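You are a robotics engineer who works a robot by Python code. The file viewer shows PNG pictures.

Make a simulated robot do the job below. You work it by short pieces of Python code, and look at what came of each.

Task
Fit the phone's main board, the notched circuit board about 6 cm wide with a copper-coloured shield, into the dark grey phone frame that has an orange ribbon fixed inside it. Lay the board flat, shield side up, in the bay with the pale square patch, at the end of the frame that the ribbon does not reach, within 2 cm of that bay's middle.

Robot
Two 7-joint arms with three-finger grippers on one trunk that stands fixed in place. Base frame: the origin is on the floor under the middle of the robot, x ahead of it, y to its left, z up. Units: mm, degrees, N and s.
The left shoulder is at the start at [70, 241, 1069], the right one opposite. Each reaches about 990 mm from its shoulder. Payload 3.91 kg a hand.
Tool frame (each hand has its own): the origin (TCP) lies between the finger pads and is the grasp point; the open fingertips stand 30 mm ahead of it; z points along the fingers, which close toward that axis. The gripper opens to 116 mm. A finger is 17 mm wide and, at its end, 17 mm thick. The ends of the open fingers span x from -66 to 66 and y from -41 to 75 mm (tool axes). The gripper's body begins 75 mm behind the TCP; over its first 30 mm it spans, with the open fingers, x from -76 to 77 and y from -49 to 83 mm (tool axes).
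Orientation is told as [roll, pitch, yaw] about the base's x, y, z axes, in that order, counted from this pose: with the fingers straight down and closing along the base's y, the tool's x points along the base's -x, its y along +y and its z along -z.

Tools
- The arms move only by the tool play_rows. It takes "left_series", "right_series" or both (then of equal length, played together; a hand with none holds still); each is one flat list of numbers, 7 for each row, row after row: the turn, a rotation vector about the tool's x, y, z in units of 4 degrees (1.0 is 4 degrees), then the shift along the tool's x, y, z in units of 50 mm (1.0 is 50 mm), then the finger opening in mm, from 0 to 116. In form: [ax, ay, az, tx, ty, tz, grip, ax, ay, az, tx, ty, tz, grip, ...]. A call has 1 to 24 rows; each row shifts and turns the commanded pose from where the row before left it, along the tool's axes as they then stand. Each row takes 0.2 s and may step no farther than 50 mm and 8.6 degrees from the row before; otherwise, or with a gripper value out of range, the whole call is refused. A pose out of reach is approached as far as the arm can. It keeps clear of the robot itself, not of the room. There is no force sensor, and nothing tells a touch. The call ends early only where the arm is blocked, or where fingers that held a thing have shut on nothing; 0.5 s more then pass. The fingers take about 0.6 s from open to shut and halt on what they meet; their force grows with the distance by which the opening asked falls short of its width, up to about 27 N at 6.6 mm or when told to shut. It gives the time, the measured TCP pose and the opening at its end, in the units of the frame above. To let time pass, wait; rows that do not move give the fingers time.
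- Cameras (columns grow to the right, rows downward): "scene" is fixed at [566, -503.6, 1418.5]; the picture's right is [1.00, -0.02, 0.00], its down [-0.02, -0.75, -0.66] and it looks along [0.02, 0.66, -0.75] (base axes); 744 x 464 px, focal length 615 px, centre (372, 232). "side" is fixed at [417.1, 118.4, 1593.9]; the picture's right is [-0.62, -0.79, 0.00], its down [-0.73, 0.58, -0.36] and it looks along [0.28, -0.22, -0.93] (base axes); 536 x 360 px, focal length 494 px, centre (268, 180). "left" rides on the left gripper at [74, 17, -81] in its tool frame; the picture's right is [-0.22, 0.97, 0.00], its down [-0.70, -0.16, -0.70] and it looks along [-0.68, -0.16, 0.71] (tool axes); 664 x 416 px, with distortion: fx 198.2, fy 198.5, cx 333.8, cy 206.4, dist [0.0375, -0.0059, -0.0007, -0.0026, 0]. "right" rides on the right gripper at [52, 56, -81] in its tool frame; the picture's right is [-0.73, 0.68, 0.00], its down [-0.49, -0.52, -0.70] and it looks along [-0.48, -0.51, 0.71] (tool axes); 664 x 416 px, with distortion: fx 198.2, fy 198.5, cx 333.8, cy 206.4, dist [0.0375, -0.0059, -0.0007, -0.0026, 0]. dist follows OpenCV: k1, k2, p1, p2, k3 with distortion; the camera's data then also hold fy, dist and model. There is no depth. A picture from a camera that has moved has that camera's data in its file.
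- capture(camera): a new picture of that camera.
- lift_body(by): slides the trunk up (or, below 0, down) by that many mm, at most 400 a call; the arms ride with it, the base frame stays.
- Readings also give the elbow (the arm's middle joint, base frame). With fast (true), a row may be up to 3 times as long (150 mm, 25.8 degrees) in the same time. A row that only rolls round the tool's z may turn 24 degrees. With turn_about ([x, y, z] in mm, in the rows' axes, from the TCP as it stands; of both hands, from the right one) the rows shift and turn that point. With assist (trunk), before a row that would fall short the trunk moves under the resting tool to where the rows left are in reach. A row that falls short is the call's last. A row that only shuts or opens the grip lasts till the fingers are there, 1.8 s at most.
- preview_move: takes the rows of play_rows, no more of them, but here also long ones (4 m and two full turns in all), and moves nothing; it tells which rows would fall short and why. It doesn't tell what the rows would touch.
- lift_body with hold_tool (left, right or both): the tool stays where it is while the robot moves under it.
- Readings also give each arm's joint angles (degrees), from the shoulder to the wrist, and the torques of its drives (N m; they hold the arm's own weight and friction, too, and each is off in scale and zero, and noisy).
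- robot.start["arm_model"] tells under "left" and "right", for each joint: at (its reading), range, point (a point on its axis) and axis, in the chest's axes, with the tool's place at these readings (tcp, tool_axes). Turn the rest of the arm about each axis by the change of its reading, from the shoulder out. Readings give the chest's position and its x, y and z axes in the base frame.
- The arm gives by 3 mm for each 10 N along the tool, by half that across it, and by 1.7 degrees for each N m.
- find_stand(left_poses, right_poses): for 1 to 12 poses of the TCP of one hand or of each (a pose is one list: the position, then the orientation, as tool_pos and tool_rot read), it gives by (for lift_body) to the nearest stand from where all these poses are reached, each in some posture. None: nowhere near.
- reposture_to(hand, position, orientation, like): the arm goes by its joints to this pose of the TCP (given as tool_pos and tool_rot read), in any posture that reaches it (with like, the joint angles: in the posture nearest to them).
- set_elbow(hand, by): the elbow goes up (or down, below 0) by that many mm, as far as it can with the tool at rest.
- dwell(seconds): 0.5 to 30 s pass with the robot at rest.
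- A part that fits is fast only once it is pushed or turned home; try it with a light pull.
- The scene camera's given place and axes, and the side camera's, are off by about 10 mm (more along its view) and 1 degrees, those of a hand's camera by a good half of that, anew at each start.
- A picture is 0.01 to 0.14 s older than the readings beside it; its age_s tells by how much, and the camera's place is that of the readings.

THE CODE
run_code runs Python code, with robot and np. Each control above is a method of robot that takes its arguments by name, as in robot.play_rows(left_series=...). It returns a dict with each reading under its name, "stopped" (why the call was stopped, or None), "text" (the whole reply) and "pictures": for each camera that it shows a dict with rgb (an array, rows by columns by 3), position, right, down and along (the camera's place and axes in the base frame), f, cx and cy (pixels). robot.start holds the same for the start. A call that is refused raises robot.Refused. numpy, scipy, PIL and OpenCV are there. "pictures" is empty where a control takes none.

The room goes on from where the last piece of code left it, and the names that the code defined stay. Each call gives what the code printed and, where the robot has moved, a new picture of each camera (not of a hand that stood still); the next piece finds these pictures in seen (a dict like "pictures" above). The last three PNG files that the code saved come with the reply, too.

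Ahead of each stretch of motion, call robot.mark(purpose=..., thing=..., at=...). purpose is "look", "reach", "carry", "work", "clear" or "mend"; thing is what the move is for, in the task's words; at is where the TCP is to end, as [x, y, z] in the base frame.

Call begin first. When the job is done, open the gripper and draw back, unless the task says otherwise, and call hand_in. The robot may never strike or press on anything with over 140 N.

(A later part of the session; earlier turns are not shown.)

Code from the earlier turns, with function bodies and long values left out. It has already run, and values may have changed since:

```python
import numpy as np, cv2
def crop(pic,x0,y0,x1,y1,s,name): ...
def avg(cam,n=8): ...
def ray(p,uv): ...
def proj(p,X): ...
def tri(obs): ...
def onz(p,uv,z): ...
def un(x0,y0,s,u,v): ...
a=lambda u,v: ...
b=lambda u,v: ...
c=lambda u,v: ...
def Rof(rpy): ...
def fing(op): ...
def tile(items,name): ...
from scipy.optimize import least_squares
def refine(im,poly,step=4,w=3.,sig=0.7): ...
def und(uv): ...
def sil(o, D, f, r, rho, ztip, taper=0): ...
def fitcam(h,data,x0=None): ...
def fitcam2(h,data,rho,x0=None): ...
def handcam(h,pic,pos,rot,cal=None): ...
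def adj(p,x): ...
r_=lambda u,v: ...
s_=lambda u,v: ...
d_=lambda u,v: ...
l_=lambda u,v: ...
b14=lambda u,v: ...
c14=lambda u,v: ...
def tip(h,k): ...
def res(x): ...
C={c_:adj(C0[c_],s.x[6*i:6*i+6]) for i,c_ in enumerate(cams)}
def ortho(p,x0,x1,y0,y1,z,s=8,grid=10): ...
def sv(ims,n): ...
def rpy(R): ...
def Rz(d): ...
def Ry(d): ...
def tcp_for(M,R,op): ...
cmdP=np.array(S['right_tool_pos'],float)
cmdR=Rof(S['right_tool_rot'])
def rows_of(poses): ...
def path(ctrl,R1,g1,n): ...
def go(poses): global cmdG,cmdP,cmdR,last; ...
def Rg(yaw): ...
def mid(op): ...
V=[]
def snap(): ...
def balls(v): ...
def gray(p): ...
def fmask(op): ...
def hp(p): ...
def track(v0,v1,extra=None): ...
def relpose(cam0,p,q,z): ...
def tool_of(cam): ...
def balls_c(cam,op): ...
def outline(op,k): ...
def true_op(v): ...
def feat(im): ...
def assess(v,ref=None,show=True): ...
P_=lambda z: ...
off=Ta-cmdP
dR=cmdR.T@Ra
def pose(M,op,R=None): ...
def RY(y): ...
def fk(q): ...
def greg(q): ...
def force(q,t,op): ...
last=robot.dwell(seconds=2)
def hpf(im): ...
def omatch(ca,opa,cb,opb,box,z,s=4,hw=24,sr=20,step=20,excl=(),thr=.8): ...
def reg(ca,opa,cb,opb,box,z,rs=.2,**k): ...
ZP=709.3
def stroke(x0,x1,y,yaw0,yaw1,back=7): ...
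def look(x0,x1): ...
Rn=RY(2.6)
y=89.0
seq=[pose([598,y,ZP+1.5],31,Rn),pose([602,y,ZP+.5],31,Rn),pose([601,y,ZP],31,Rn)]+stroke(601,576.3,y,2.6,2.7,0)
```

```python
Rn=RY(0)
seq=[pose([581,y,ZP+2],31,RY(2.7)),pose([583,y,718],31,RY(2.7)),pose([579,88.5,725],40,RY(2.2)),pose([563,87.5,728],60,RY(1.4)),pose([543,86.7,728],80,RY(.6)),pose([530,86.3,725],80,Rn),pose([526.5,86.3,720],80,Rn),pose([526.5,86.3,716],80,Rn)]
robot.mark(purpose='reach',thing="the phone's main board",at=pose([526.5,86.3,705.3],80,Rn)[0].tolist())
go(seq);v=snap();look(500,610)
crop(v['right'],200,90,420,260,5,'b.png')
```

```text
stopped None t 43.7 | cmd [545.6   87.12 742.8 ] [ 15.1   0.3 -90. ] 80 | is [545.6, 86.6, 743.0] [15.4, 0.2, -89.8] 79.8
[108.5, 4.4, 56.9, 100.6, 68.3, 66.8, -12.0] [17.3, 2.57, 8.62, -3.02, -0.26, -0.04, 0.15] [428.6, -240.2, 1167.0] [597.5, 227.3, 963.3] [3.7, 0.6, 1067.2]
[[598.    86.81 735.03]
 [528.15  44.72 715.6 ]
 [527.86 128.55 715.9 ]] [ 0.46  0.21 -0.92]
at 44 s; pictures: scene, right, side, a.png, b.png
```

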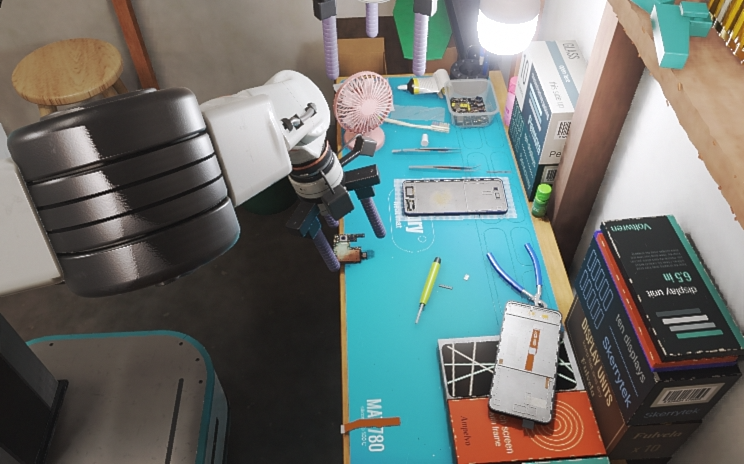

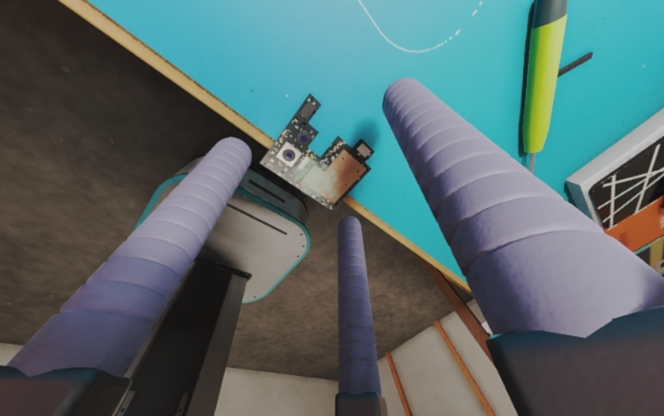

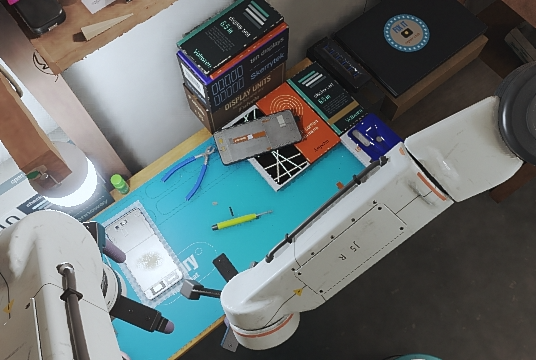

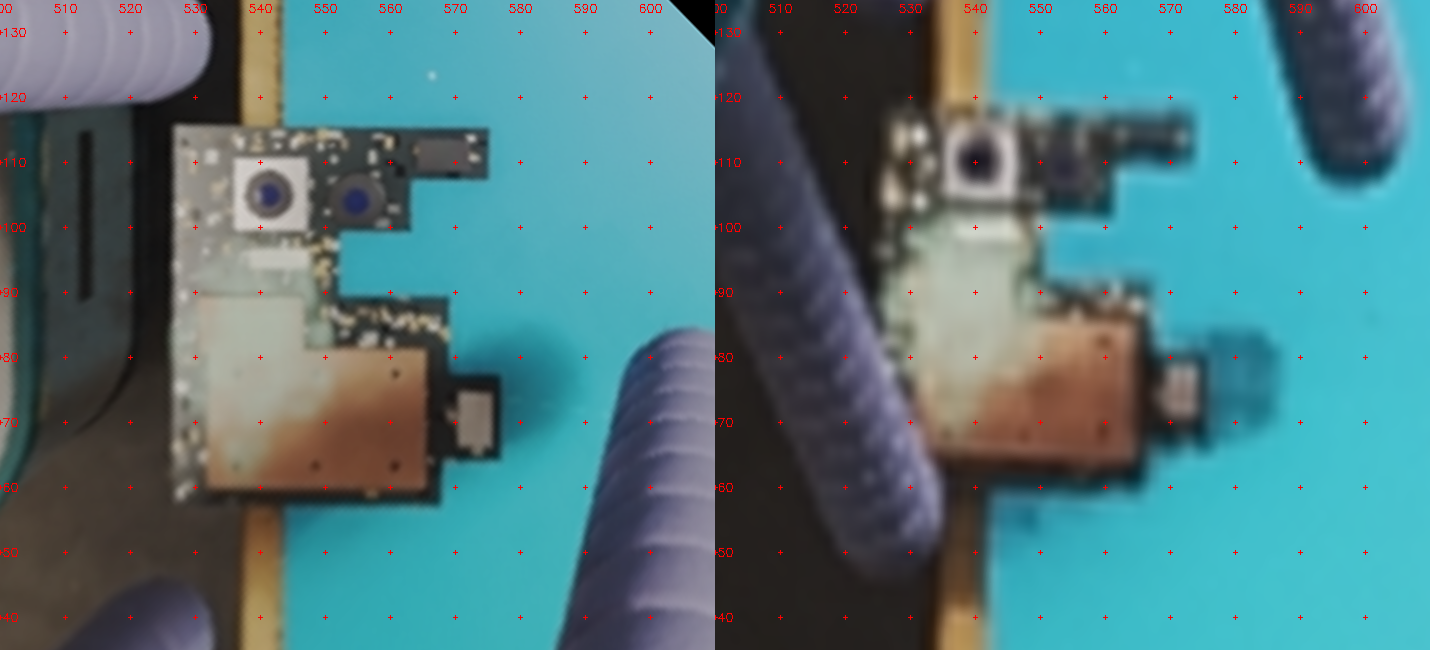

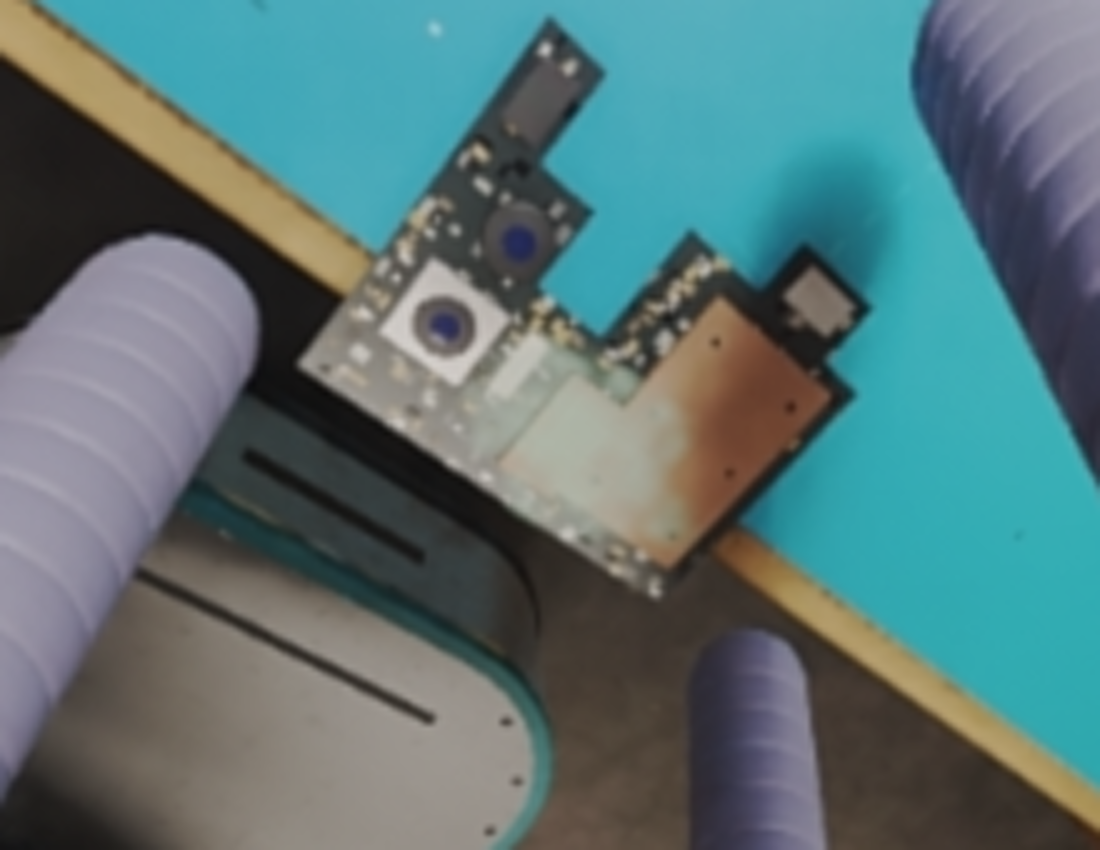

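```python
k5=lambda L:np.array([un(200,90,5,*p) for p in L])
uv2=k5([(598,683),(229,470),(465,133),(524,184),(518,316),(532,433),(618,331),(733,341),(805,402),(793,482)])
X2=np.array([onz(V[2]['cam'],u,703.4) for u in uv2])
ew=X2[1]-X2[0];ew/=np.linalg.norm(ew);Rb2=np.c_[np.cross(ew,[0,0,1]),ew,[0,0,1]];Ob2=X2[0]-[0,0,.95]
BM=(X2-Ob2)@Rb2;print(BM[:,:2].T)
def inframe(cam,O,R):
    q=dict(cam);q.update(position=R.T@(cam['position']-O),right=R.T@cam['right'],down=R.T@cam['down'],along=R.T@cam['along']);return q
B2=inframe(V[2]['cam'],Ob2,Rb2)
def pnp(c0,X,uv,rs=.3):
    s=least_squares(lambda x:np.r_[(proj(adj(c0,x),X)-uv).ravel(),x[3:5]/rs*.3],np.zeros(6),loss='soft_l1',f_scale=.4);return adj(c0,s.x),s.x,np.std(s.fun)
uvn=k5([(660,601),(298,361),(549,15),(606,71),(595,211),(604,333),(692,230),(803,242),(873,305),(855,394)])
cb,x,e=pnp(inframe(v['cam'],np.array([526.3,57.5,702]),np.eye(3)),BM,uvn);print(x,e);print(balls_c(cb,v['op']))
cb2,*r=reg(B2,V[2]['op'],cb,v['op'],(-14,64,-14,72),1.3,step=12,thr=.7);print(r);print(balls_c(cb2,v['op']));v['cb']=cb2
for n,p,z in [('mat',(372,260),0),('mat',(742,527),0),('wood',(342,297),-3),('wood',(712,549),-3)]: print(n,onz(cb2,k5([p])[0],z))
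```

```text
[[ 0.   -0.   47.93 47.88 36.05 25.47 41.95 49.78 49.87 40.92]
 [ 0.   56.71 57.07 49.48 41.47 31.45 31.29 19.49  6.59 -0.29]]
[-1.15 -0.92 -0.54  0.07  0.01  0.42] 0.4162201661955747
[[ 70.82  28.67  32.44]
 [  1.28 -13.9   12.97]
 [  0.38  69.92  13.36]]
[array([ 0.21, -0.89,  0.78,  0.5 ,  0.06, -0.27]), 0.12, 250]
[[ 70.76  28.44  32.87]
 [  1.   -13.63  13.1 ]
 [  0.5   70.19  14.22]]
mat [15.11 57.51  0.  ]
mat [16.17 -2.28 -0.  ]
wood [ 8.45 57.62 -3.  ]
wood [10.   -2.85 -3.  ]
at 44 s; pictures: none, as the robot has not moved
```

```python
T=cmdP+[-0.3,0.4,-10.8]
robot.mark(purpose='reach',thing="the phone's main board",at=T.tolist())
vh=v
go(path([T],cmdR,75,4));v=snap();look(500,610)
crop(v['right'],200,90,420,260,5,'b.png')
c0=dict(adj(vh['cb'],np.array([-.3,.4,-10.8,-.4,0,0])),rgb=v['right']['rgb'])
cb2,*r=reg(B2,V[2]['op'],c0,v['op'],(-12,62,-12,69),1.5,step=12,thr=.7);print(r);print(balls_c(cb2,v['op']));v['cb']=cb2
```

```text
stopped None t 44.9 | cmd [545.3   87.52 732.  ] [ 15.1   0.3 -90. ] 75.0 | is [544.3, 87.4, 732.9] [15.2, 0.1, -90.3] 75.6
[107.4, 3.9, 56.4, 99.8, 67.8, 66.4, -11.2] [17.47, 2.95, 8.47, -2.6, -0.29, -0.1, 0.17] [429.4, -239.0, 1160.6] [597.3, 227.4, 963.4] [3.6, 0.7, 1067.2]
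[[594.64  87.15 724.2 ]
 [527.41  47.44 705.92]
 [527.83 127.63 706.06]] [ 0.53  0.6  -1.1 ]
[array([ 0.52, -1.28,  0.8 ,  1.02,  0.03, -0.58]), 0.111, 201]
[[ 68.53  28.31  21.9 ]
 [  1.38 -11.06   2.6 ]
 [  1.71  69.11   4.54]]
at 45 s; pictures: scene, right, side, a.png, b.png
```

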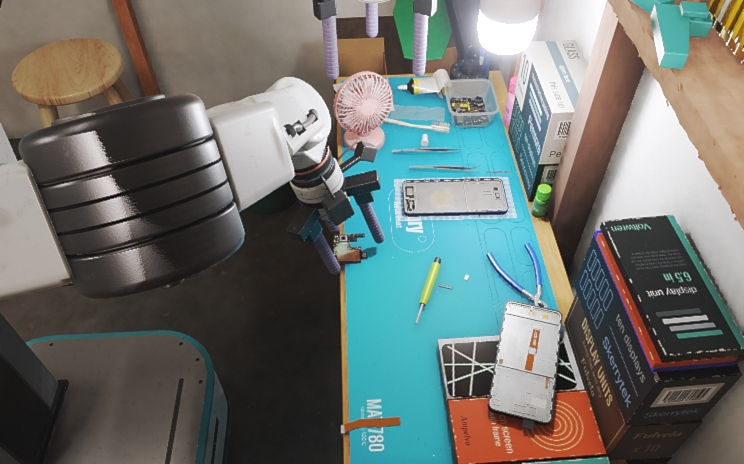

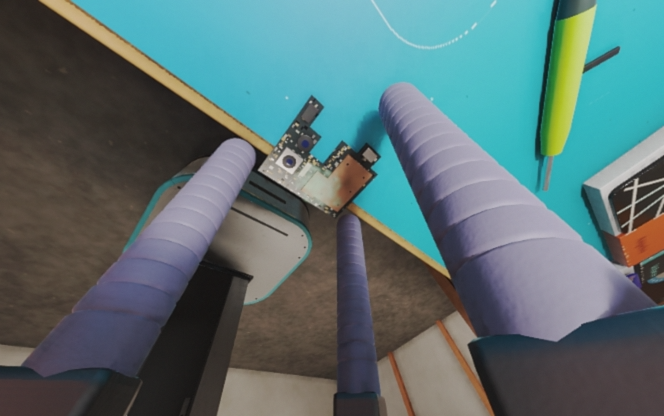

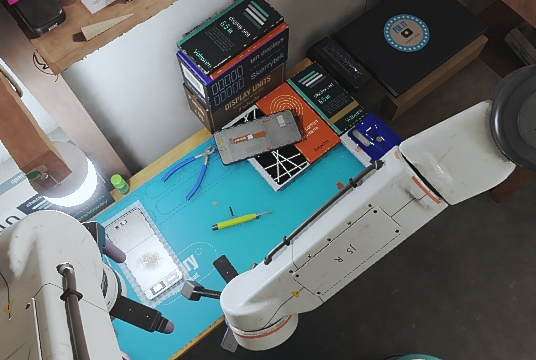

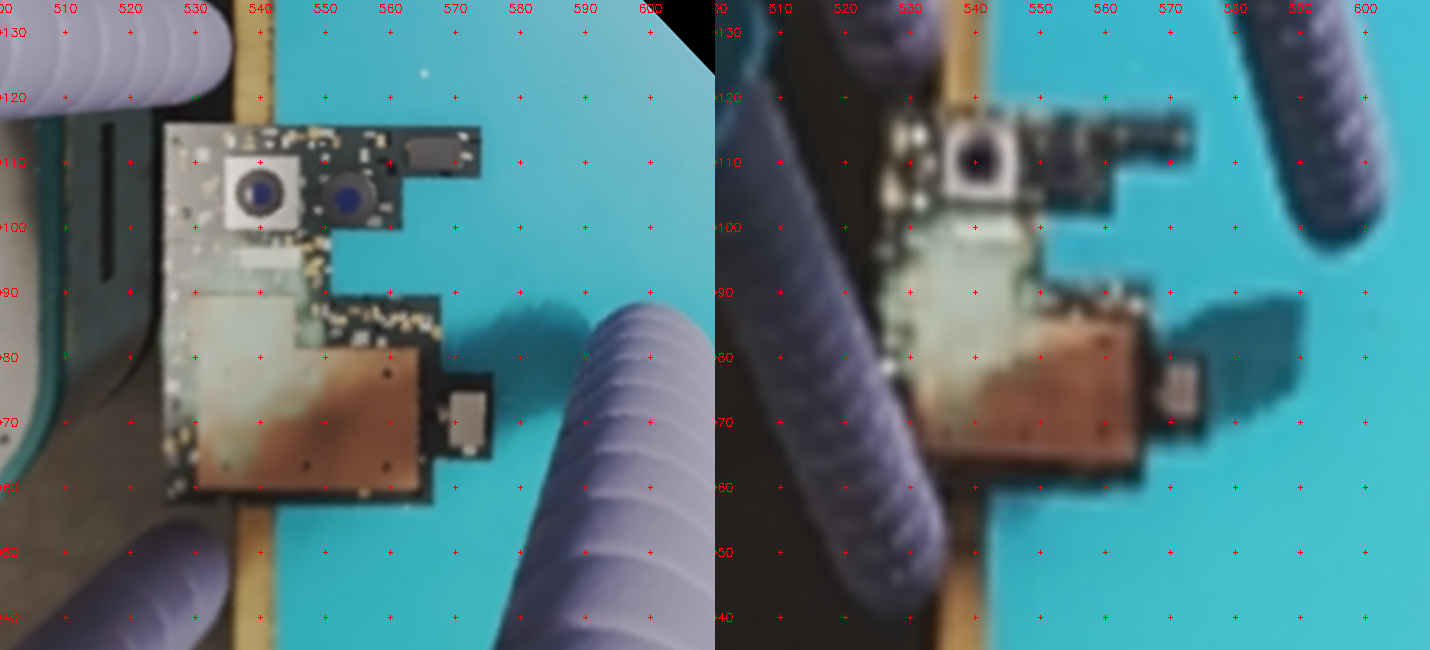

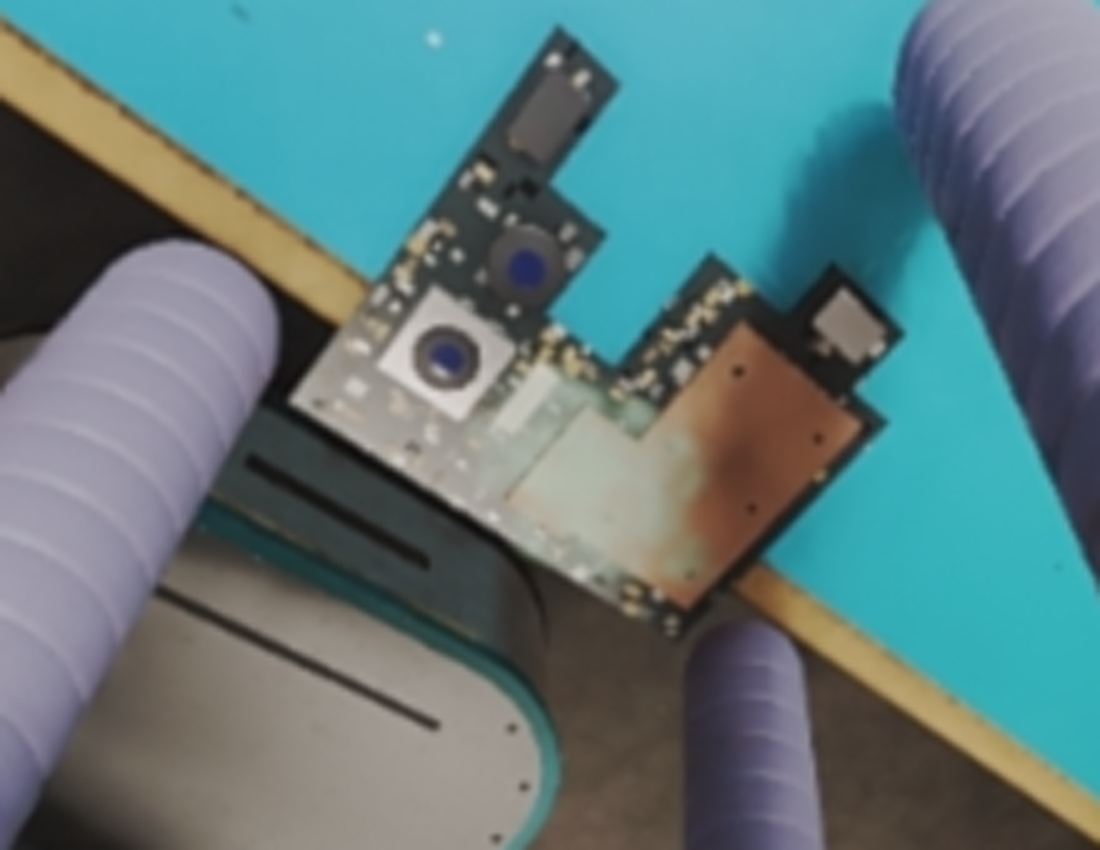

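```python
vh=v;p0=cmdP.copy()
go([(p0+[.2,0,-1.0],cmdR,75),(p0+[.4,0,-1.6],cmdR,71),(p0+[.4,0,-1.6],cmdR,66),(p0+[.4,0,-1.6],cmdR,66)])
v=snap();look(500,610)
def held(v,vh):
    cb2,*r=reg(vh['cb'],vh['op'],dict(vh['cb'],rgb=v['right']['rgb']),v['op'],(-6,56,-6,64),1.5,hw=16,sr=14,step=10,thr=.75);print(r);print(balls_c(cb2,v['op'])[1:]);v['cb']=cb2
    crop(v['right'],200,90,420,260,5,'b.png')
held(v,vh)
```

```text
stopped None t 46.1 | cmd [545.7   87.52 730.4 ] [ 15.1   0.3 -90. ] 66 | is [545.4, 87.9, 732.3] [14.7, 0.2, -90.2] 68.2
[107.2, 3.9, 56.5, 99.6, 68.2, 66.4, -11.8] [16.94, 3.66, 7.49, -4.01, -0.55, -0.09, 0.04] [426.7, -238.1, 1159.4] [597.2, 227.2, 963.4] [3.7, 0.4, 1068.0]
[[592.09  87.77 722.22]
 [530.15  51.15 705.87]
 [530.41 124.94 706.13]] [-1.99  0.96  1.04]
[array([-2.1 ,  0.29, -0.45,  0.08,  0.13,  1.25]), 0.064, 260]
[[ 2.45 -8.38  2.71]
 [ 1.14 65.37  4.6 ]]
at 46 s; pictures: scene, right, side, a.png, b.png
```

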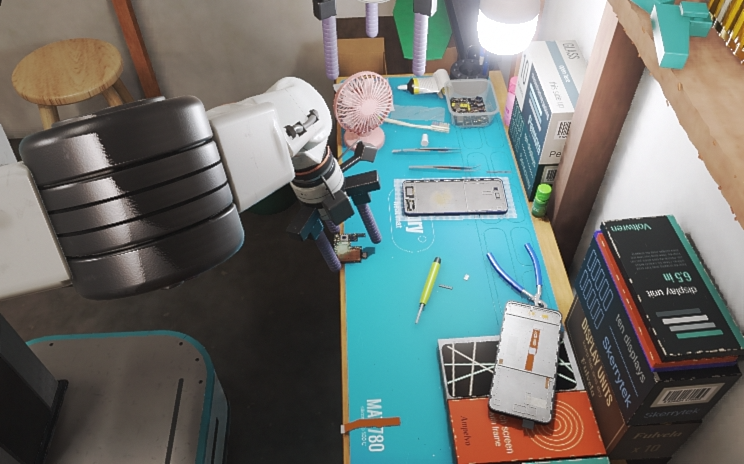

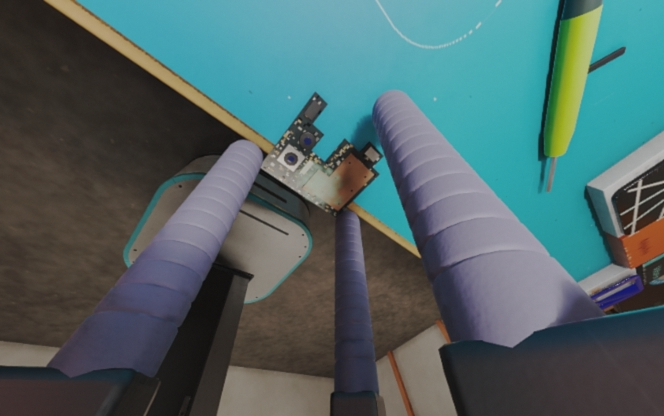

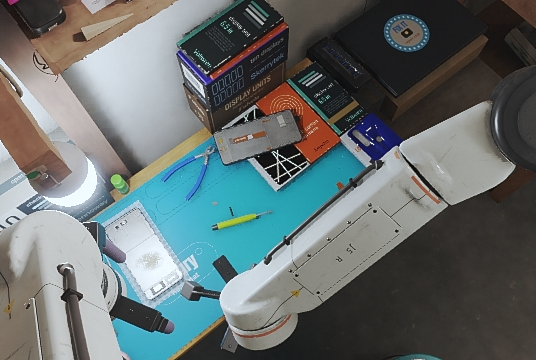

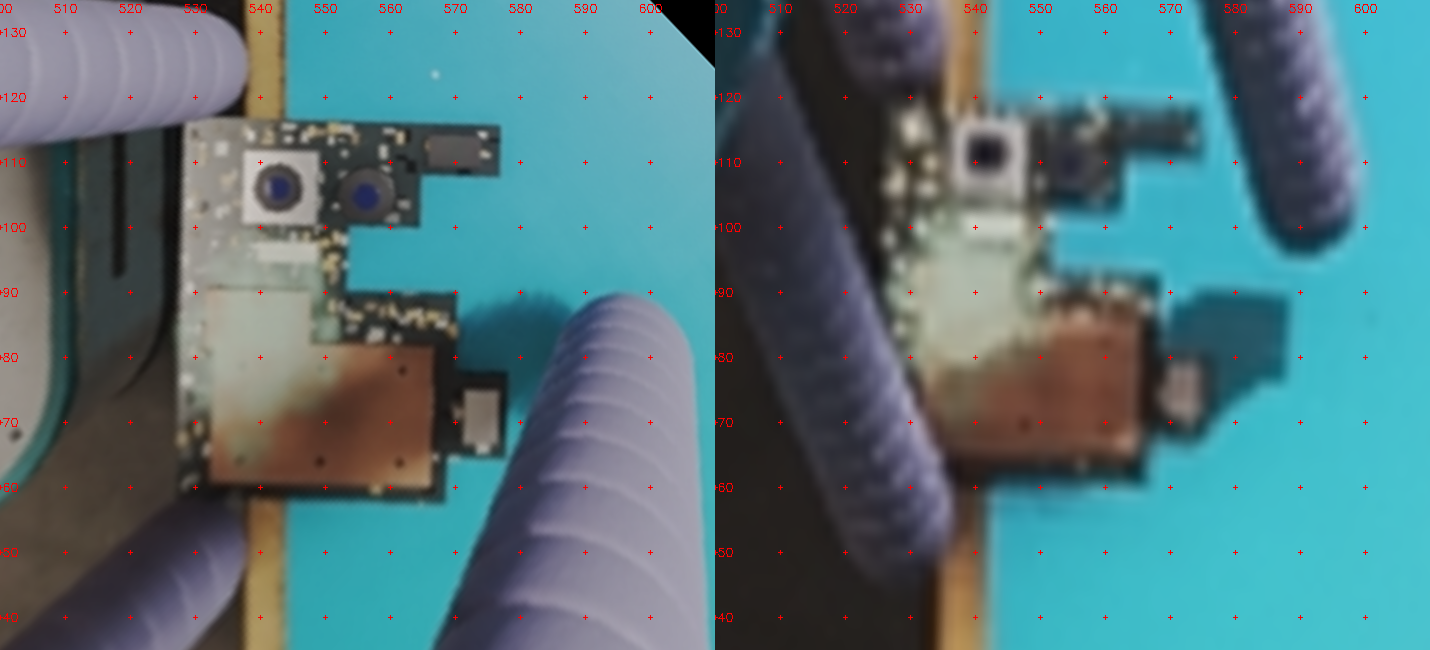

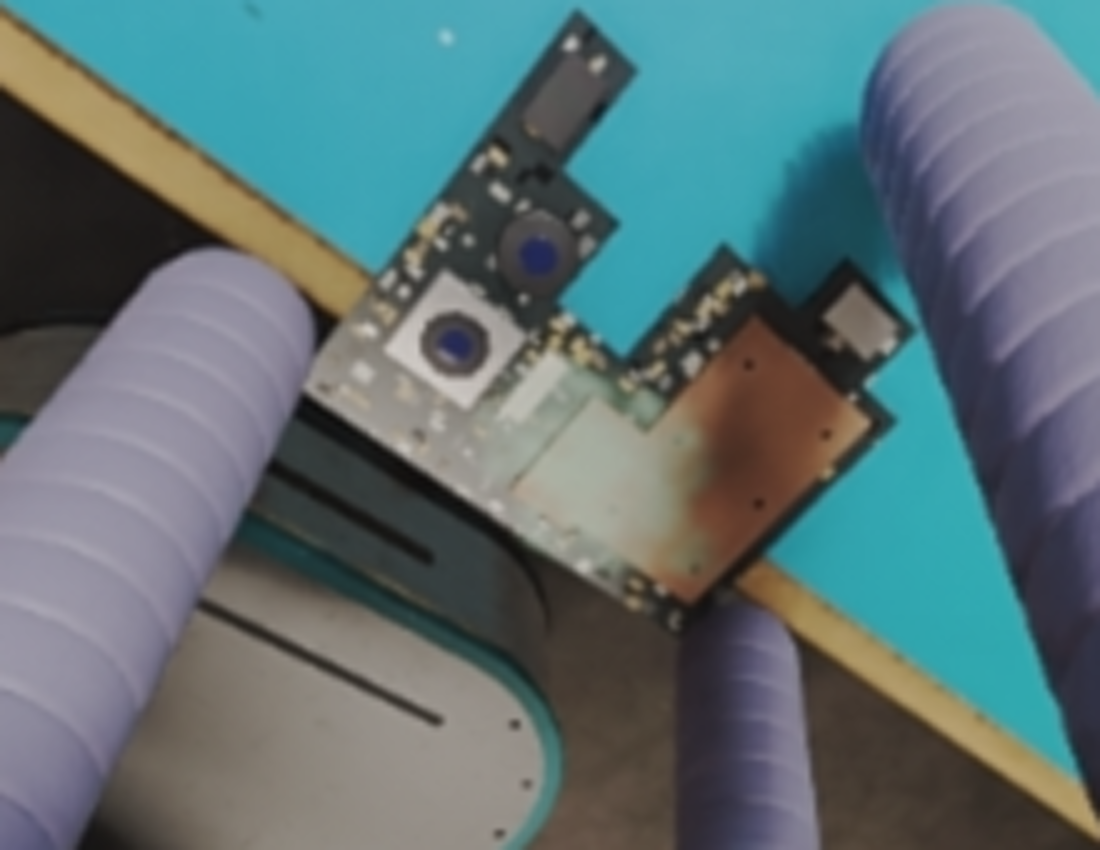

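```python
vh=v;T=cmdP+[5,0,14]
robot.mark(purpose='carry',thing="the phone's main board",at=[756.,-175.,756.])
go(path([cmdP+[0,0,9],T],cmdR,66,3));v=snap();held(v,vh)
tile([(v['scene'],300,200,400,290,9)],'a.png')
```

```text
stopped None t 47.1 | cmd [550.7   87.52 744.4 ] [ 15.1   0.3 -90. ] 66.0 | is [550.6, 86.5, 745.7] [14.8, 0.1, -90.2] 68.2
[108.3, 4.4, 57.2, 99.4, 69.4, 67.1, -13.4] [17.39, 2.85, 8.59, -2.96, -0.28, -0.03, 0.14] [427.8, -241.4, 1169.2] [597.4, 227.5, 963.4] [5.4, 1.0, 1068.7]
[array([-0.  , -0.  ,  0.03,  0.01,  0.01, -0.  ]), 0.042, 259]
[[ 2.42 -8.36  2.73]
 [ 1.11 65.39  4.63]]
at 47 s; pictures: scene, right, side, b.png, a.png
```

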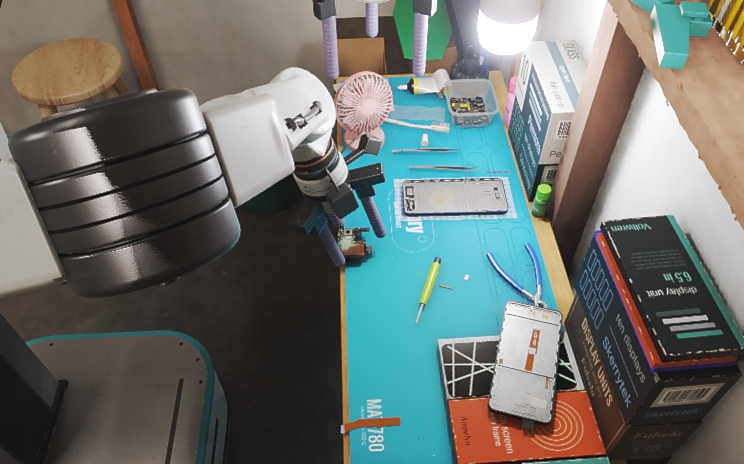

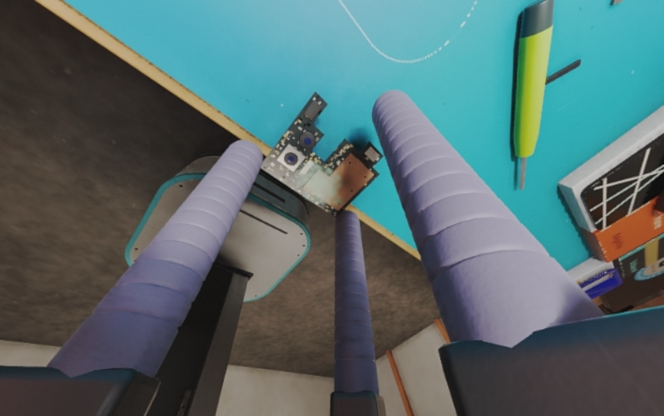

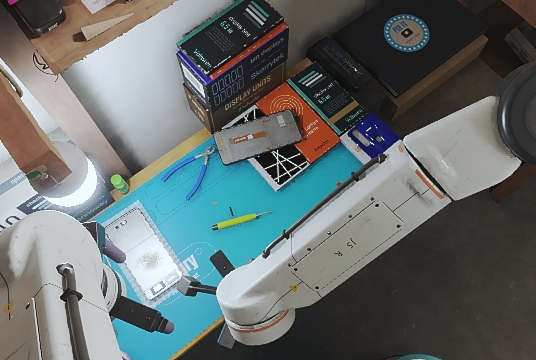

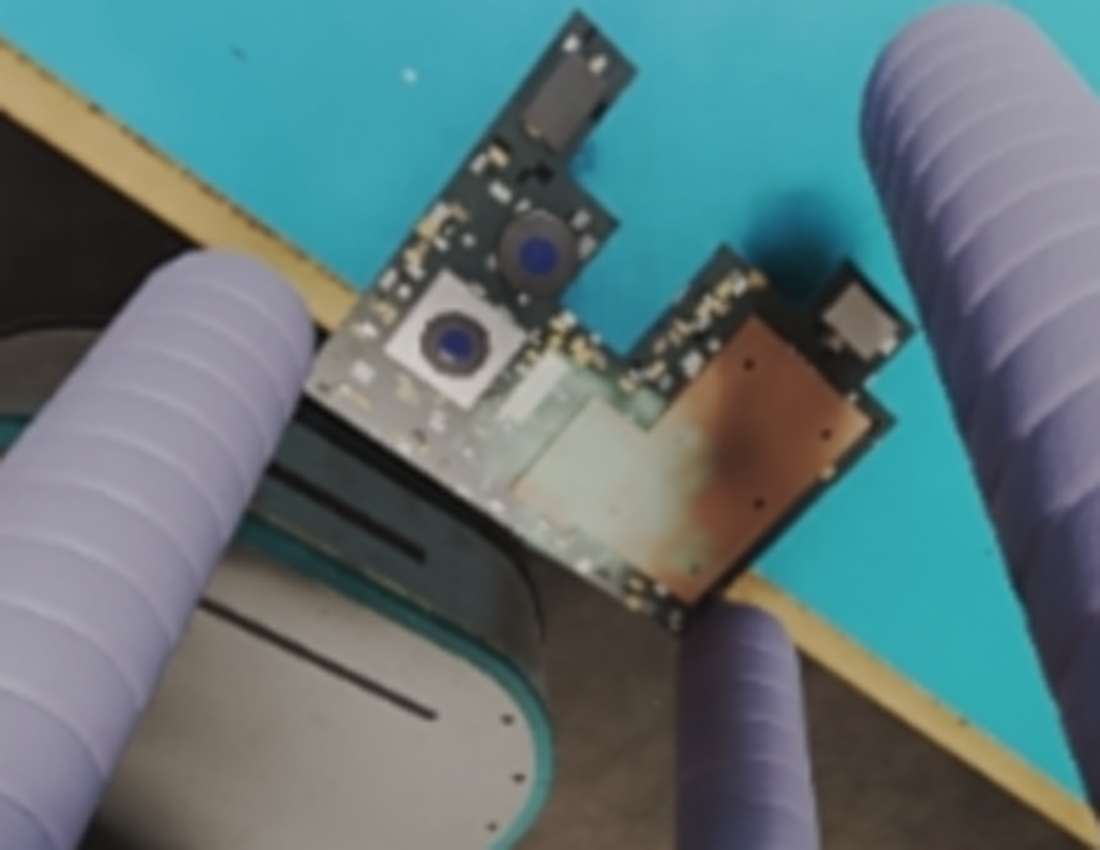

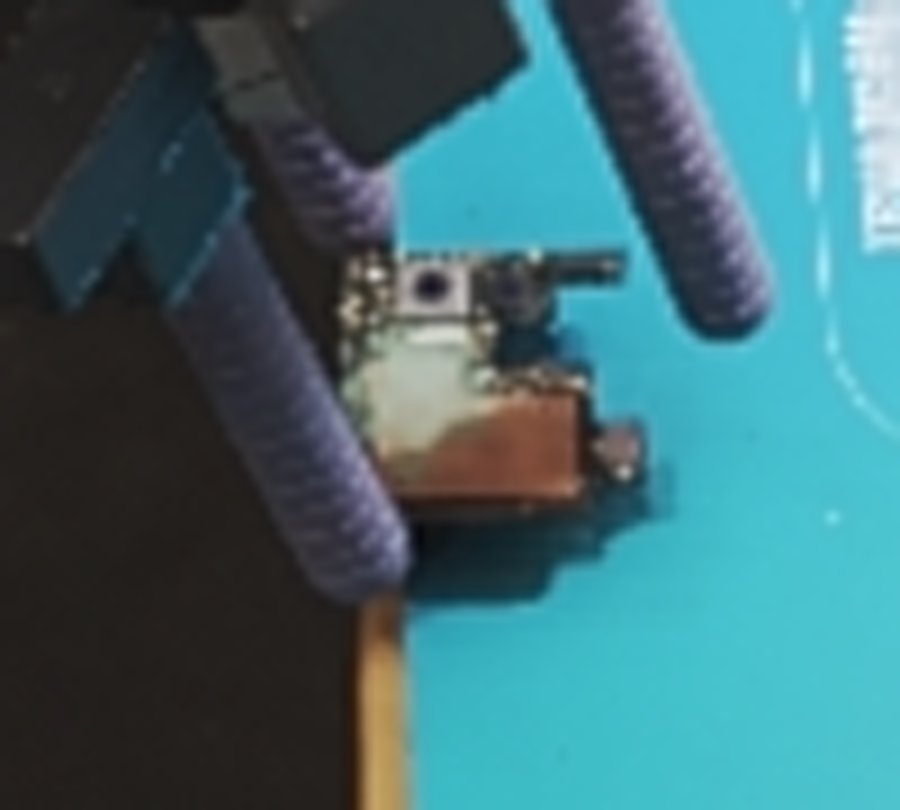

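```python
def RYL(y,lean): return Rz(y)@Ry(15-lean)@RY(0)
Rpl=RYL(73.5,7)
def pose_h(M,R): return (tcp_for(M,R@dR,68.3)-off,R,66)
H=pose_h([750.3,-192.6,748],Rpl)
pp=path([[610,20,805],[735,-170,815],H[0]],Rpl,66,15)
ext=[[-76,-32,-75],[-76,-32,-105],[-12,83,-75],[-58,14,-116],[-50,30,-225],[70,75,-85]]
print('max x',np.max([[ (q+Q_@e)[0] for e in ext] for q,Q_,g in pp],0))
r=np.array(rows_of(pp)).reshape(-1,7);print(np.linalg.norm(r[:,:3],axis=1).max()*4,np.linalg.norm(r[:,3:6],axis=1).max()*50)
pv=robot.preview_move(right_series=rows_of(pp+[pose_h([750.3,-192.6,729],Rpl)]))['text'];print(pv)
if 'every row' in pv:
    vh=v;robot.mark(purpose='carry',thing="the phone's main board",at=pose_h([750.3,-192.6,730],Rpl)[0].tolist())
    go(pp);v=snap();held(v,vh)
    sv([ortho(q,700,820,-230,-100,720,6) for q in (v['cam'],dict(C['scene'],rgb=v['scene']['rgb']))],'a.png');print(balls(v))
```

```text
max x [818.26 817.35 789.47 812.79 806.35 708.3 ]
6.434930359490882 30.470252272848995
every row is in reach
stopped None t 51.2 | cmd [ 756.74 -174.12  771.68] [  7.1    0.3  -16.54] 66.0 | is [754.4, -174.0, 773.6] [7.2, 0.2, -16.8] 68.2
[101.8, 24.8, 56.5, 64.2, 96.9, 76.3, -154.6] [21.79, -1.26, 8.18, -4.05, 0.03, -0.05, 0.18] [415.6, -370.3, 1123.3] [598.0, 226.5, 963.6] [4.0, -0.1, 1067.9]
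[array([-0.02, -0.28,  0.51,  0.17, -0.04,  0.04]), 0.12, 193]
[[ 2.54 -8.34  2.98]
 [ 1.18 65.41  5.11]]
[[ 767.34 -130.93  757.51]
 [ 784.31 -202.28  749.37]
 [ 713.68 -180.95  749.63]]
at 51 s; pictures: scene, right, side, b.png, a.png
```

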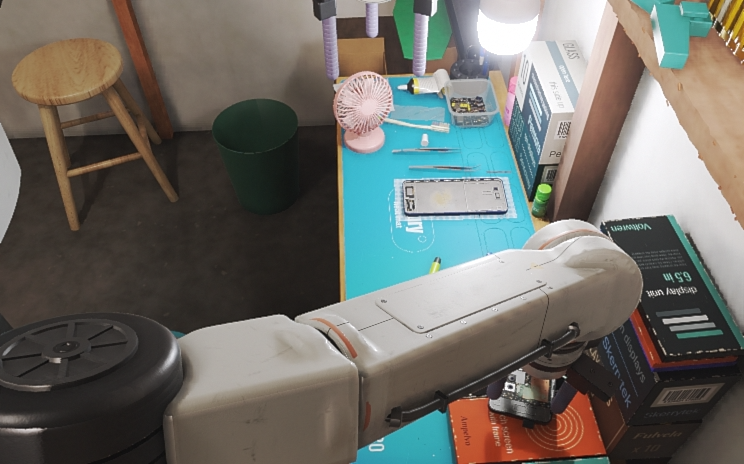

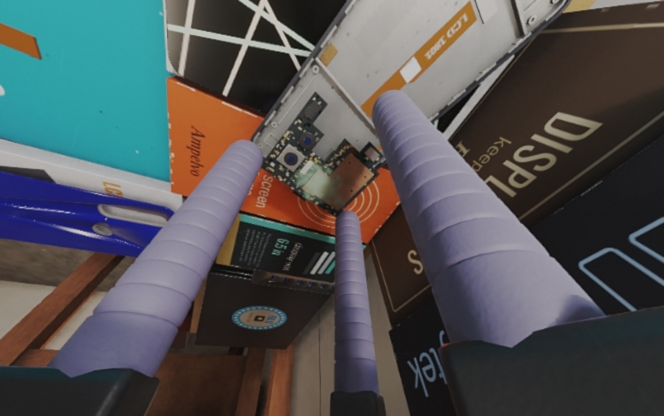

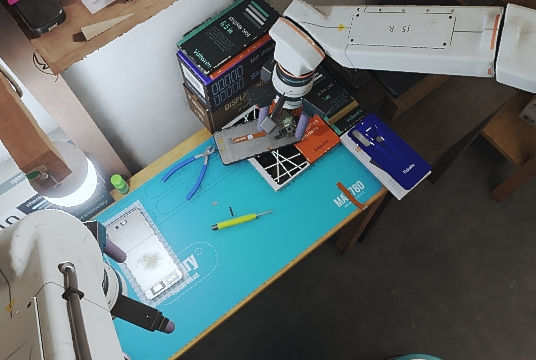

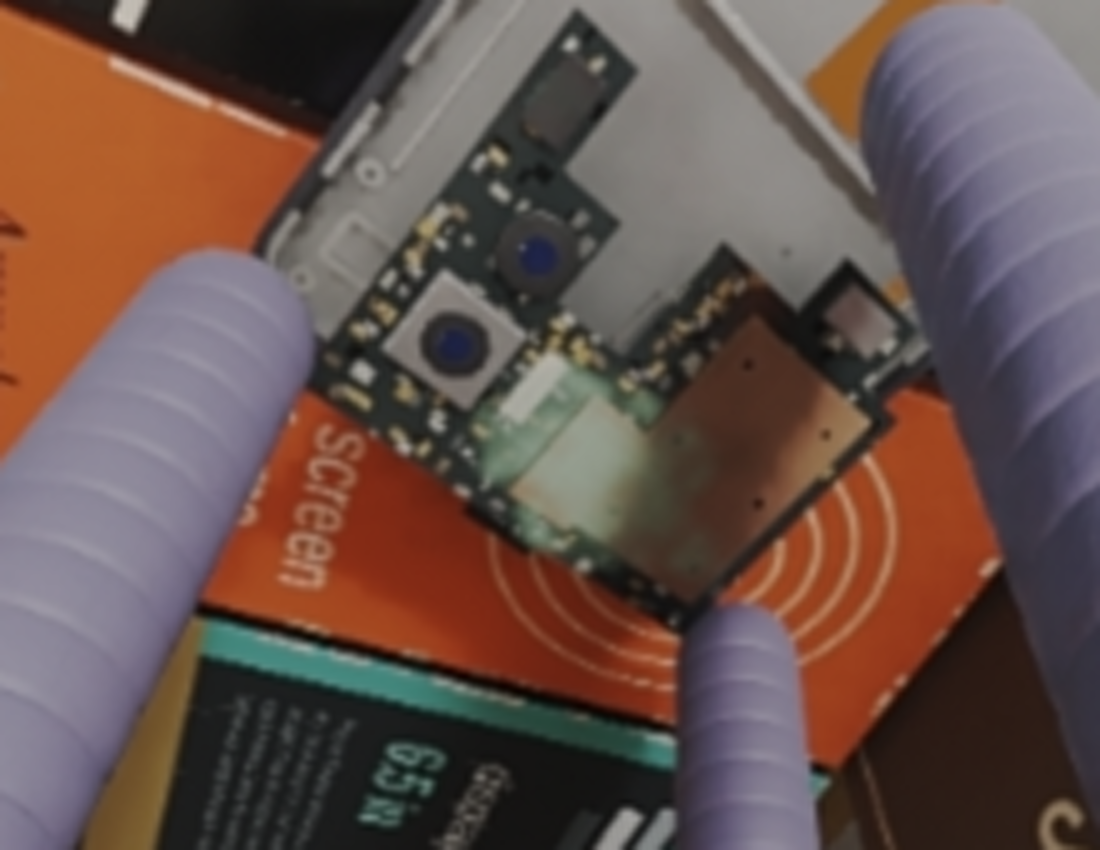

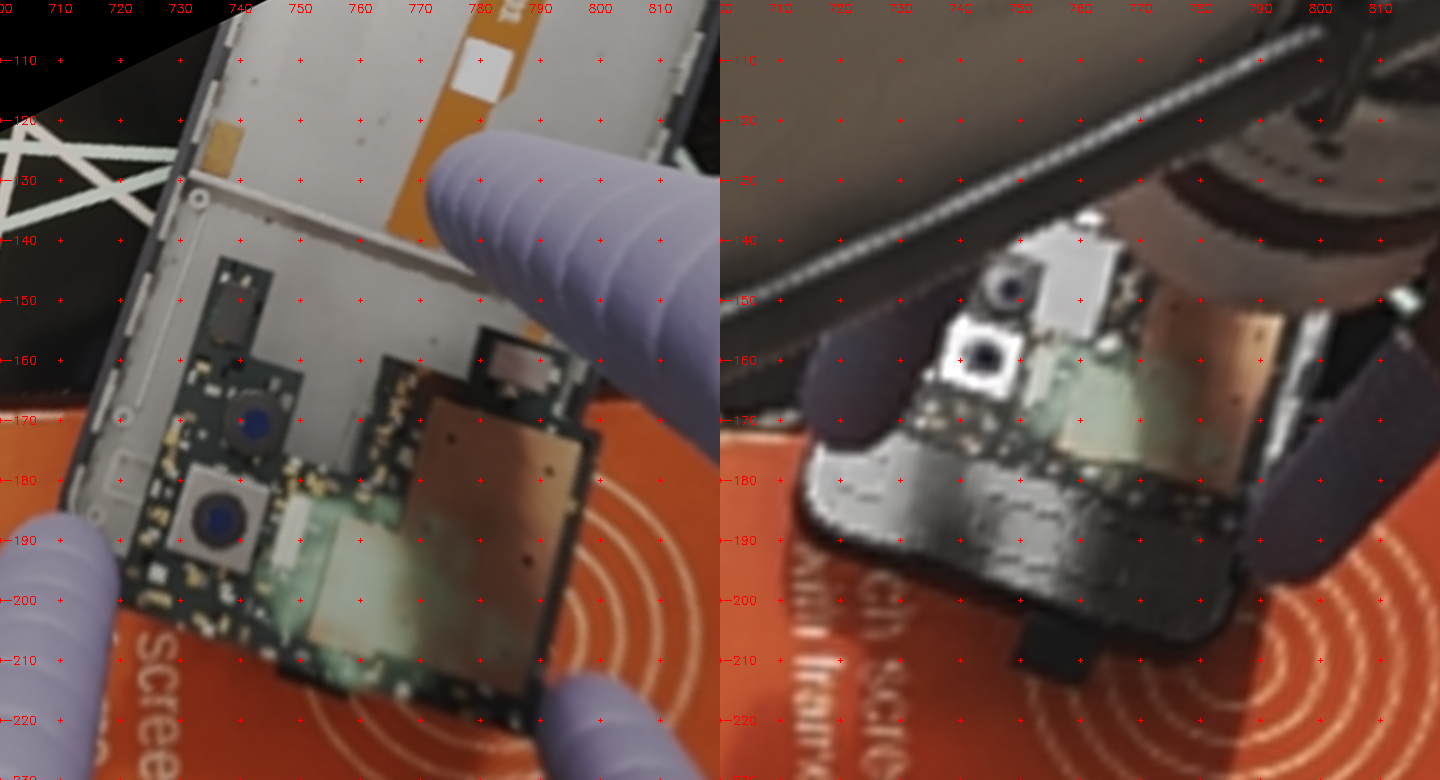

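```python
Rpl=RYL(73.7,4);vh=v;vhov=v
F=pose_h([750.2,-192.5,731.3],Rpl)
go(path([F[0]],Rpl,66,5));v=snap();held(v,vh)
sv([ortho(q,700,820,-230,-100,719.5,6) for q in (v['cam'],dict(C['scene'],rgb=v['scene']['rgb']))],'a.png');print(balls(v),force(last['right_joint angles'],last['right_joint torques'],68)[0])
tile([(v['scene'],480,360,580,440,7),(v['side'],250,95,320,160,8)],'c.png')
```

```text
stopped None t 52.6 | cmd [ 756.92 -172.81  753.98] [  4.1    0.29 -16.36] 66.0 | is [756.2, -172.3, 755.5] [4.3, 0.1, -16.7] 68.2
[100.5, 22.4, 55.2, 61.9, 95.9, 77.1, -154.5] [21.52, -1.12, 7.36, -4.17, 0.04, 0.12, 0.06] [419.3, -357.9, 1114.8] [597.8, 226.6, 963.7] [3.9, 0.0, 1067.9]
[array([-0.07, -0.16, -0.08,  0.08, -0.03, -0.04]), 0.056, 277]
[[ 2.48 -8.33  2.78]
 [ 1.17 65.41  5.  ]]
[[ 768.84 -130.05  737.15]
 [ 785.86 -201.68  732.3 ]
 [ 715.19 -180.48  732.43]] [ 0.59 -0.88  0.65]
at 53 s; pictures: scene, right, side, b.png, a.png, c.png
```

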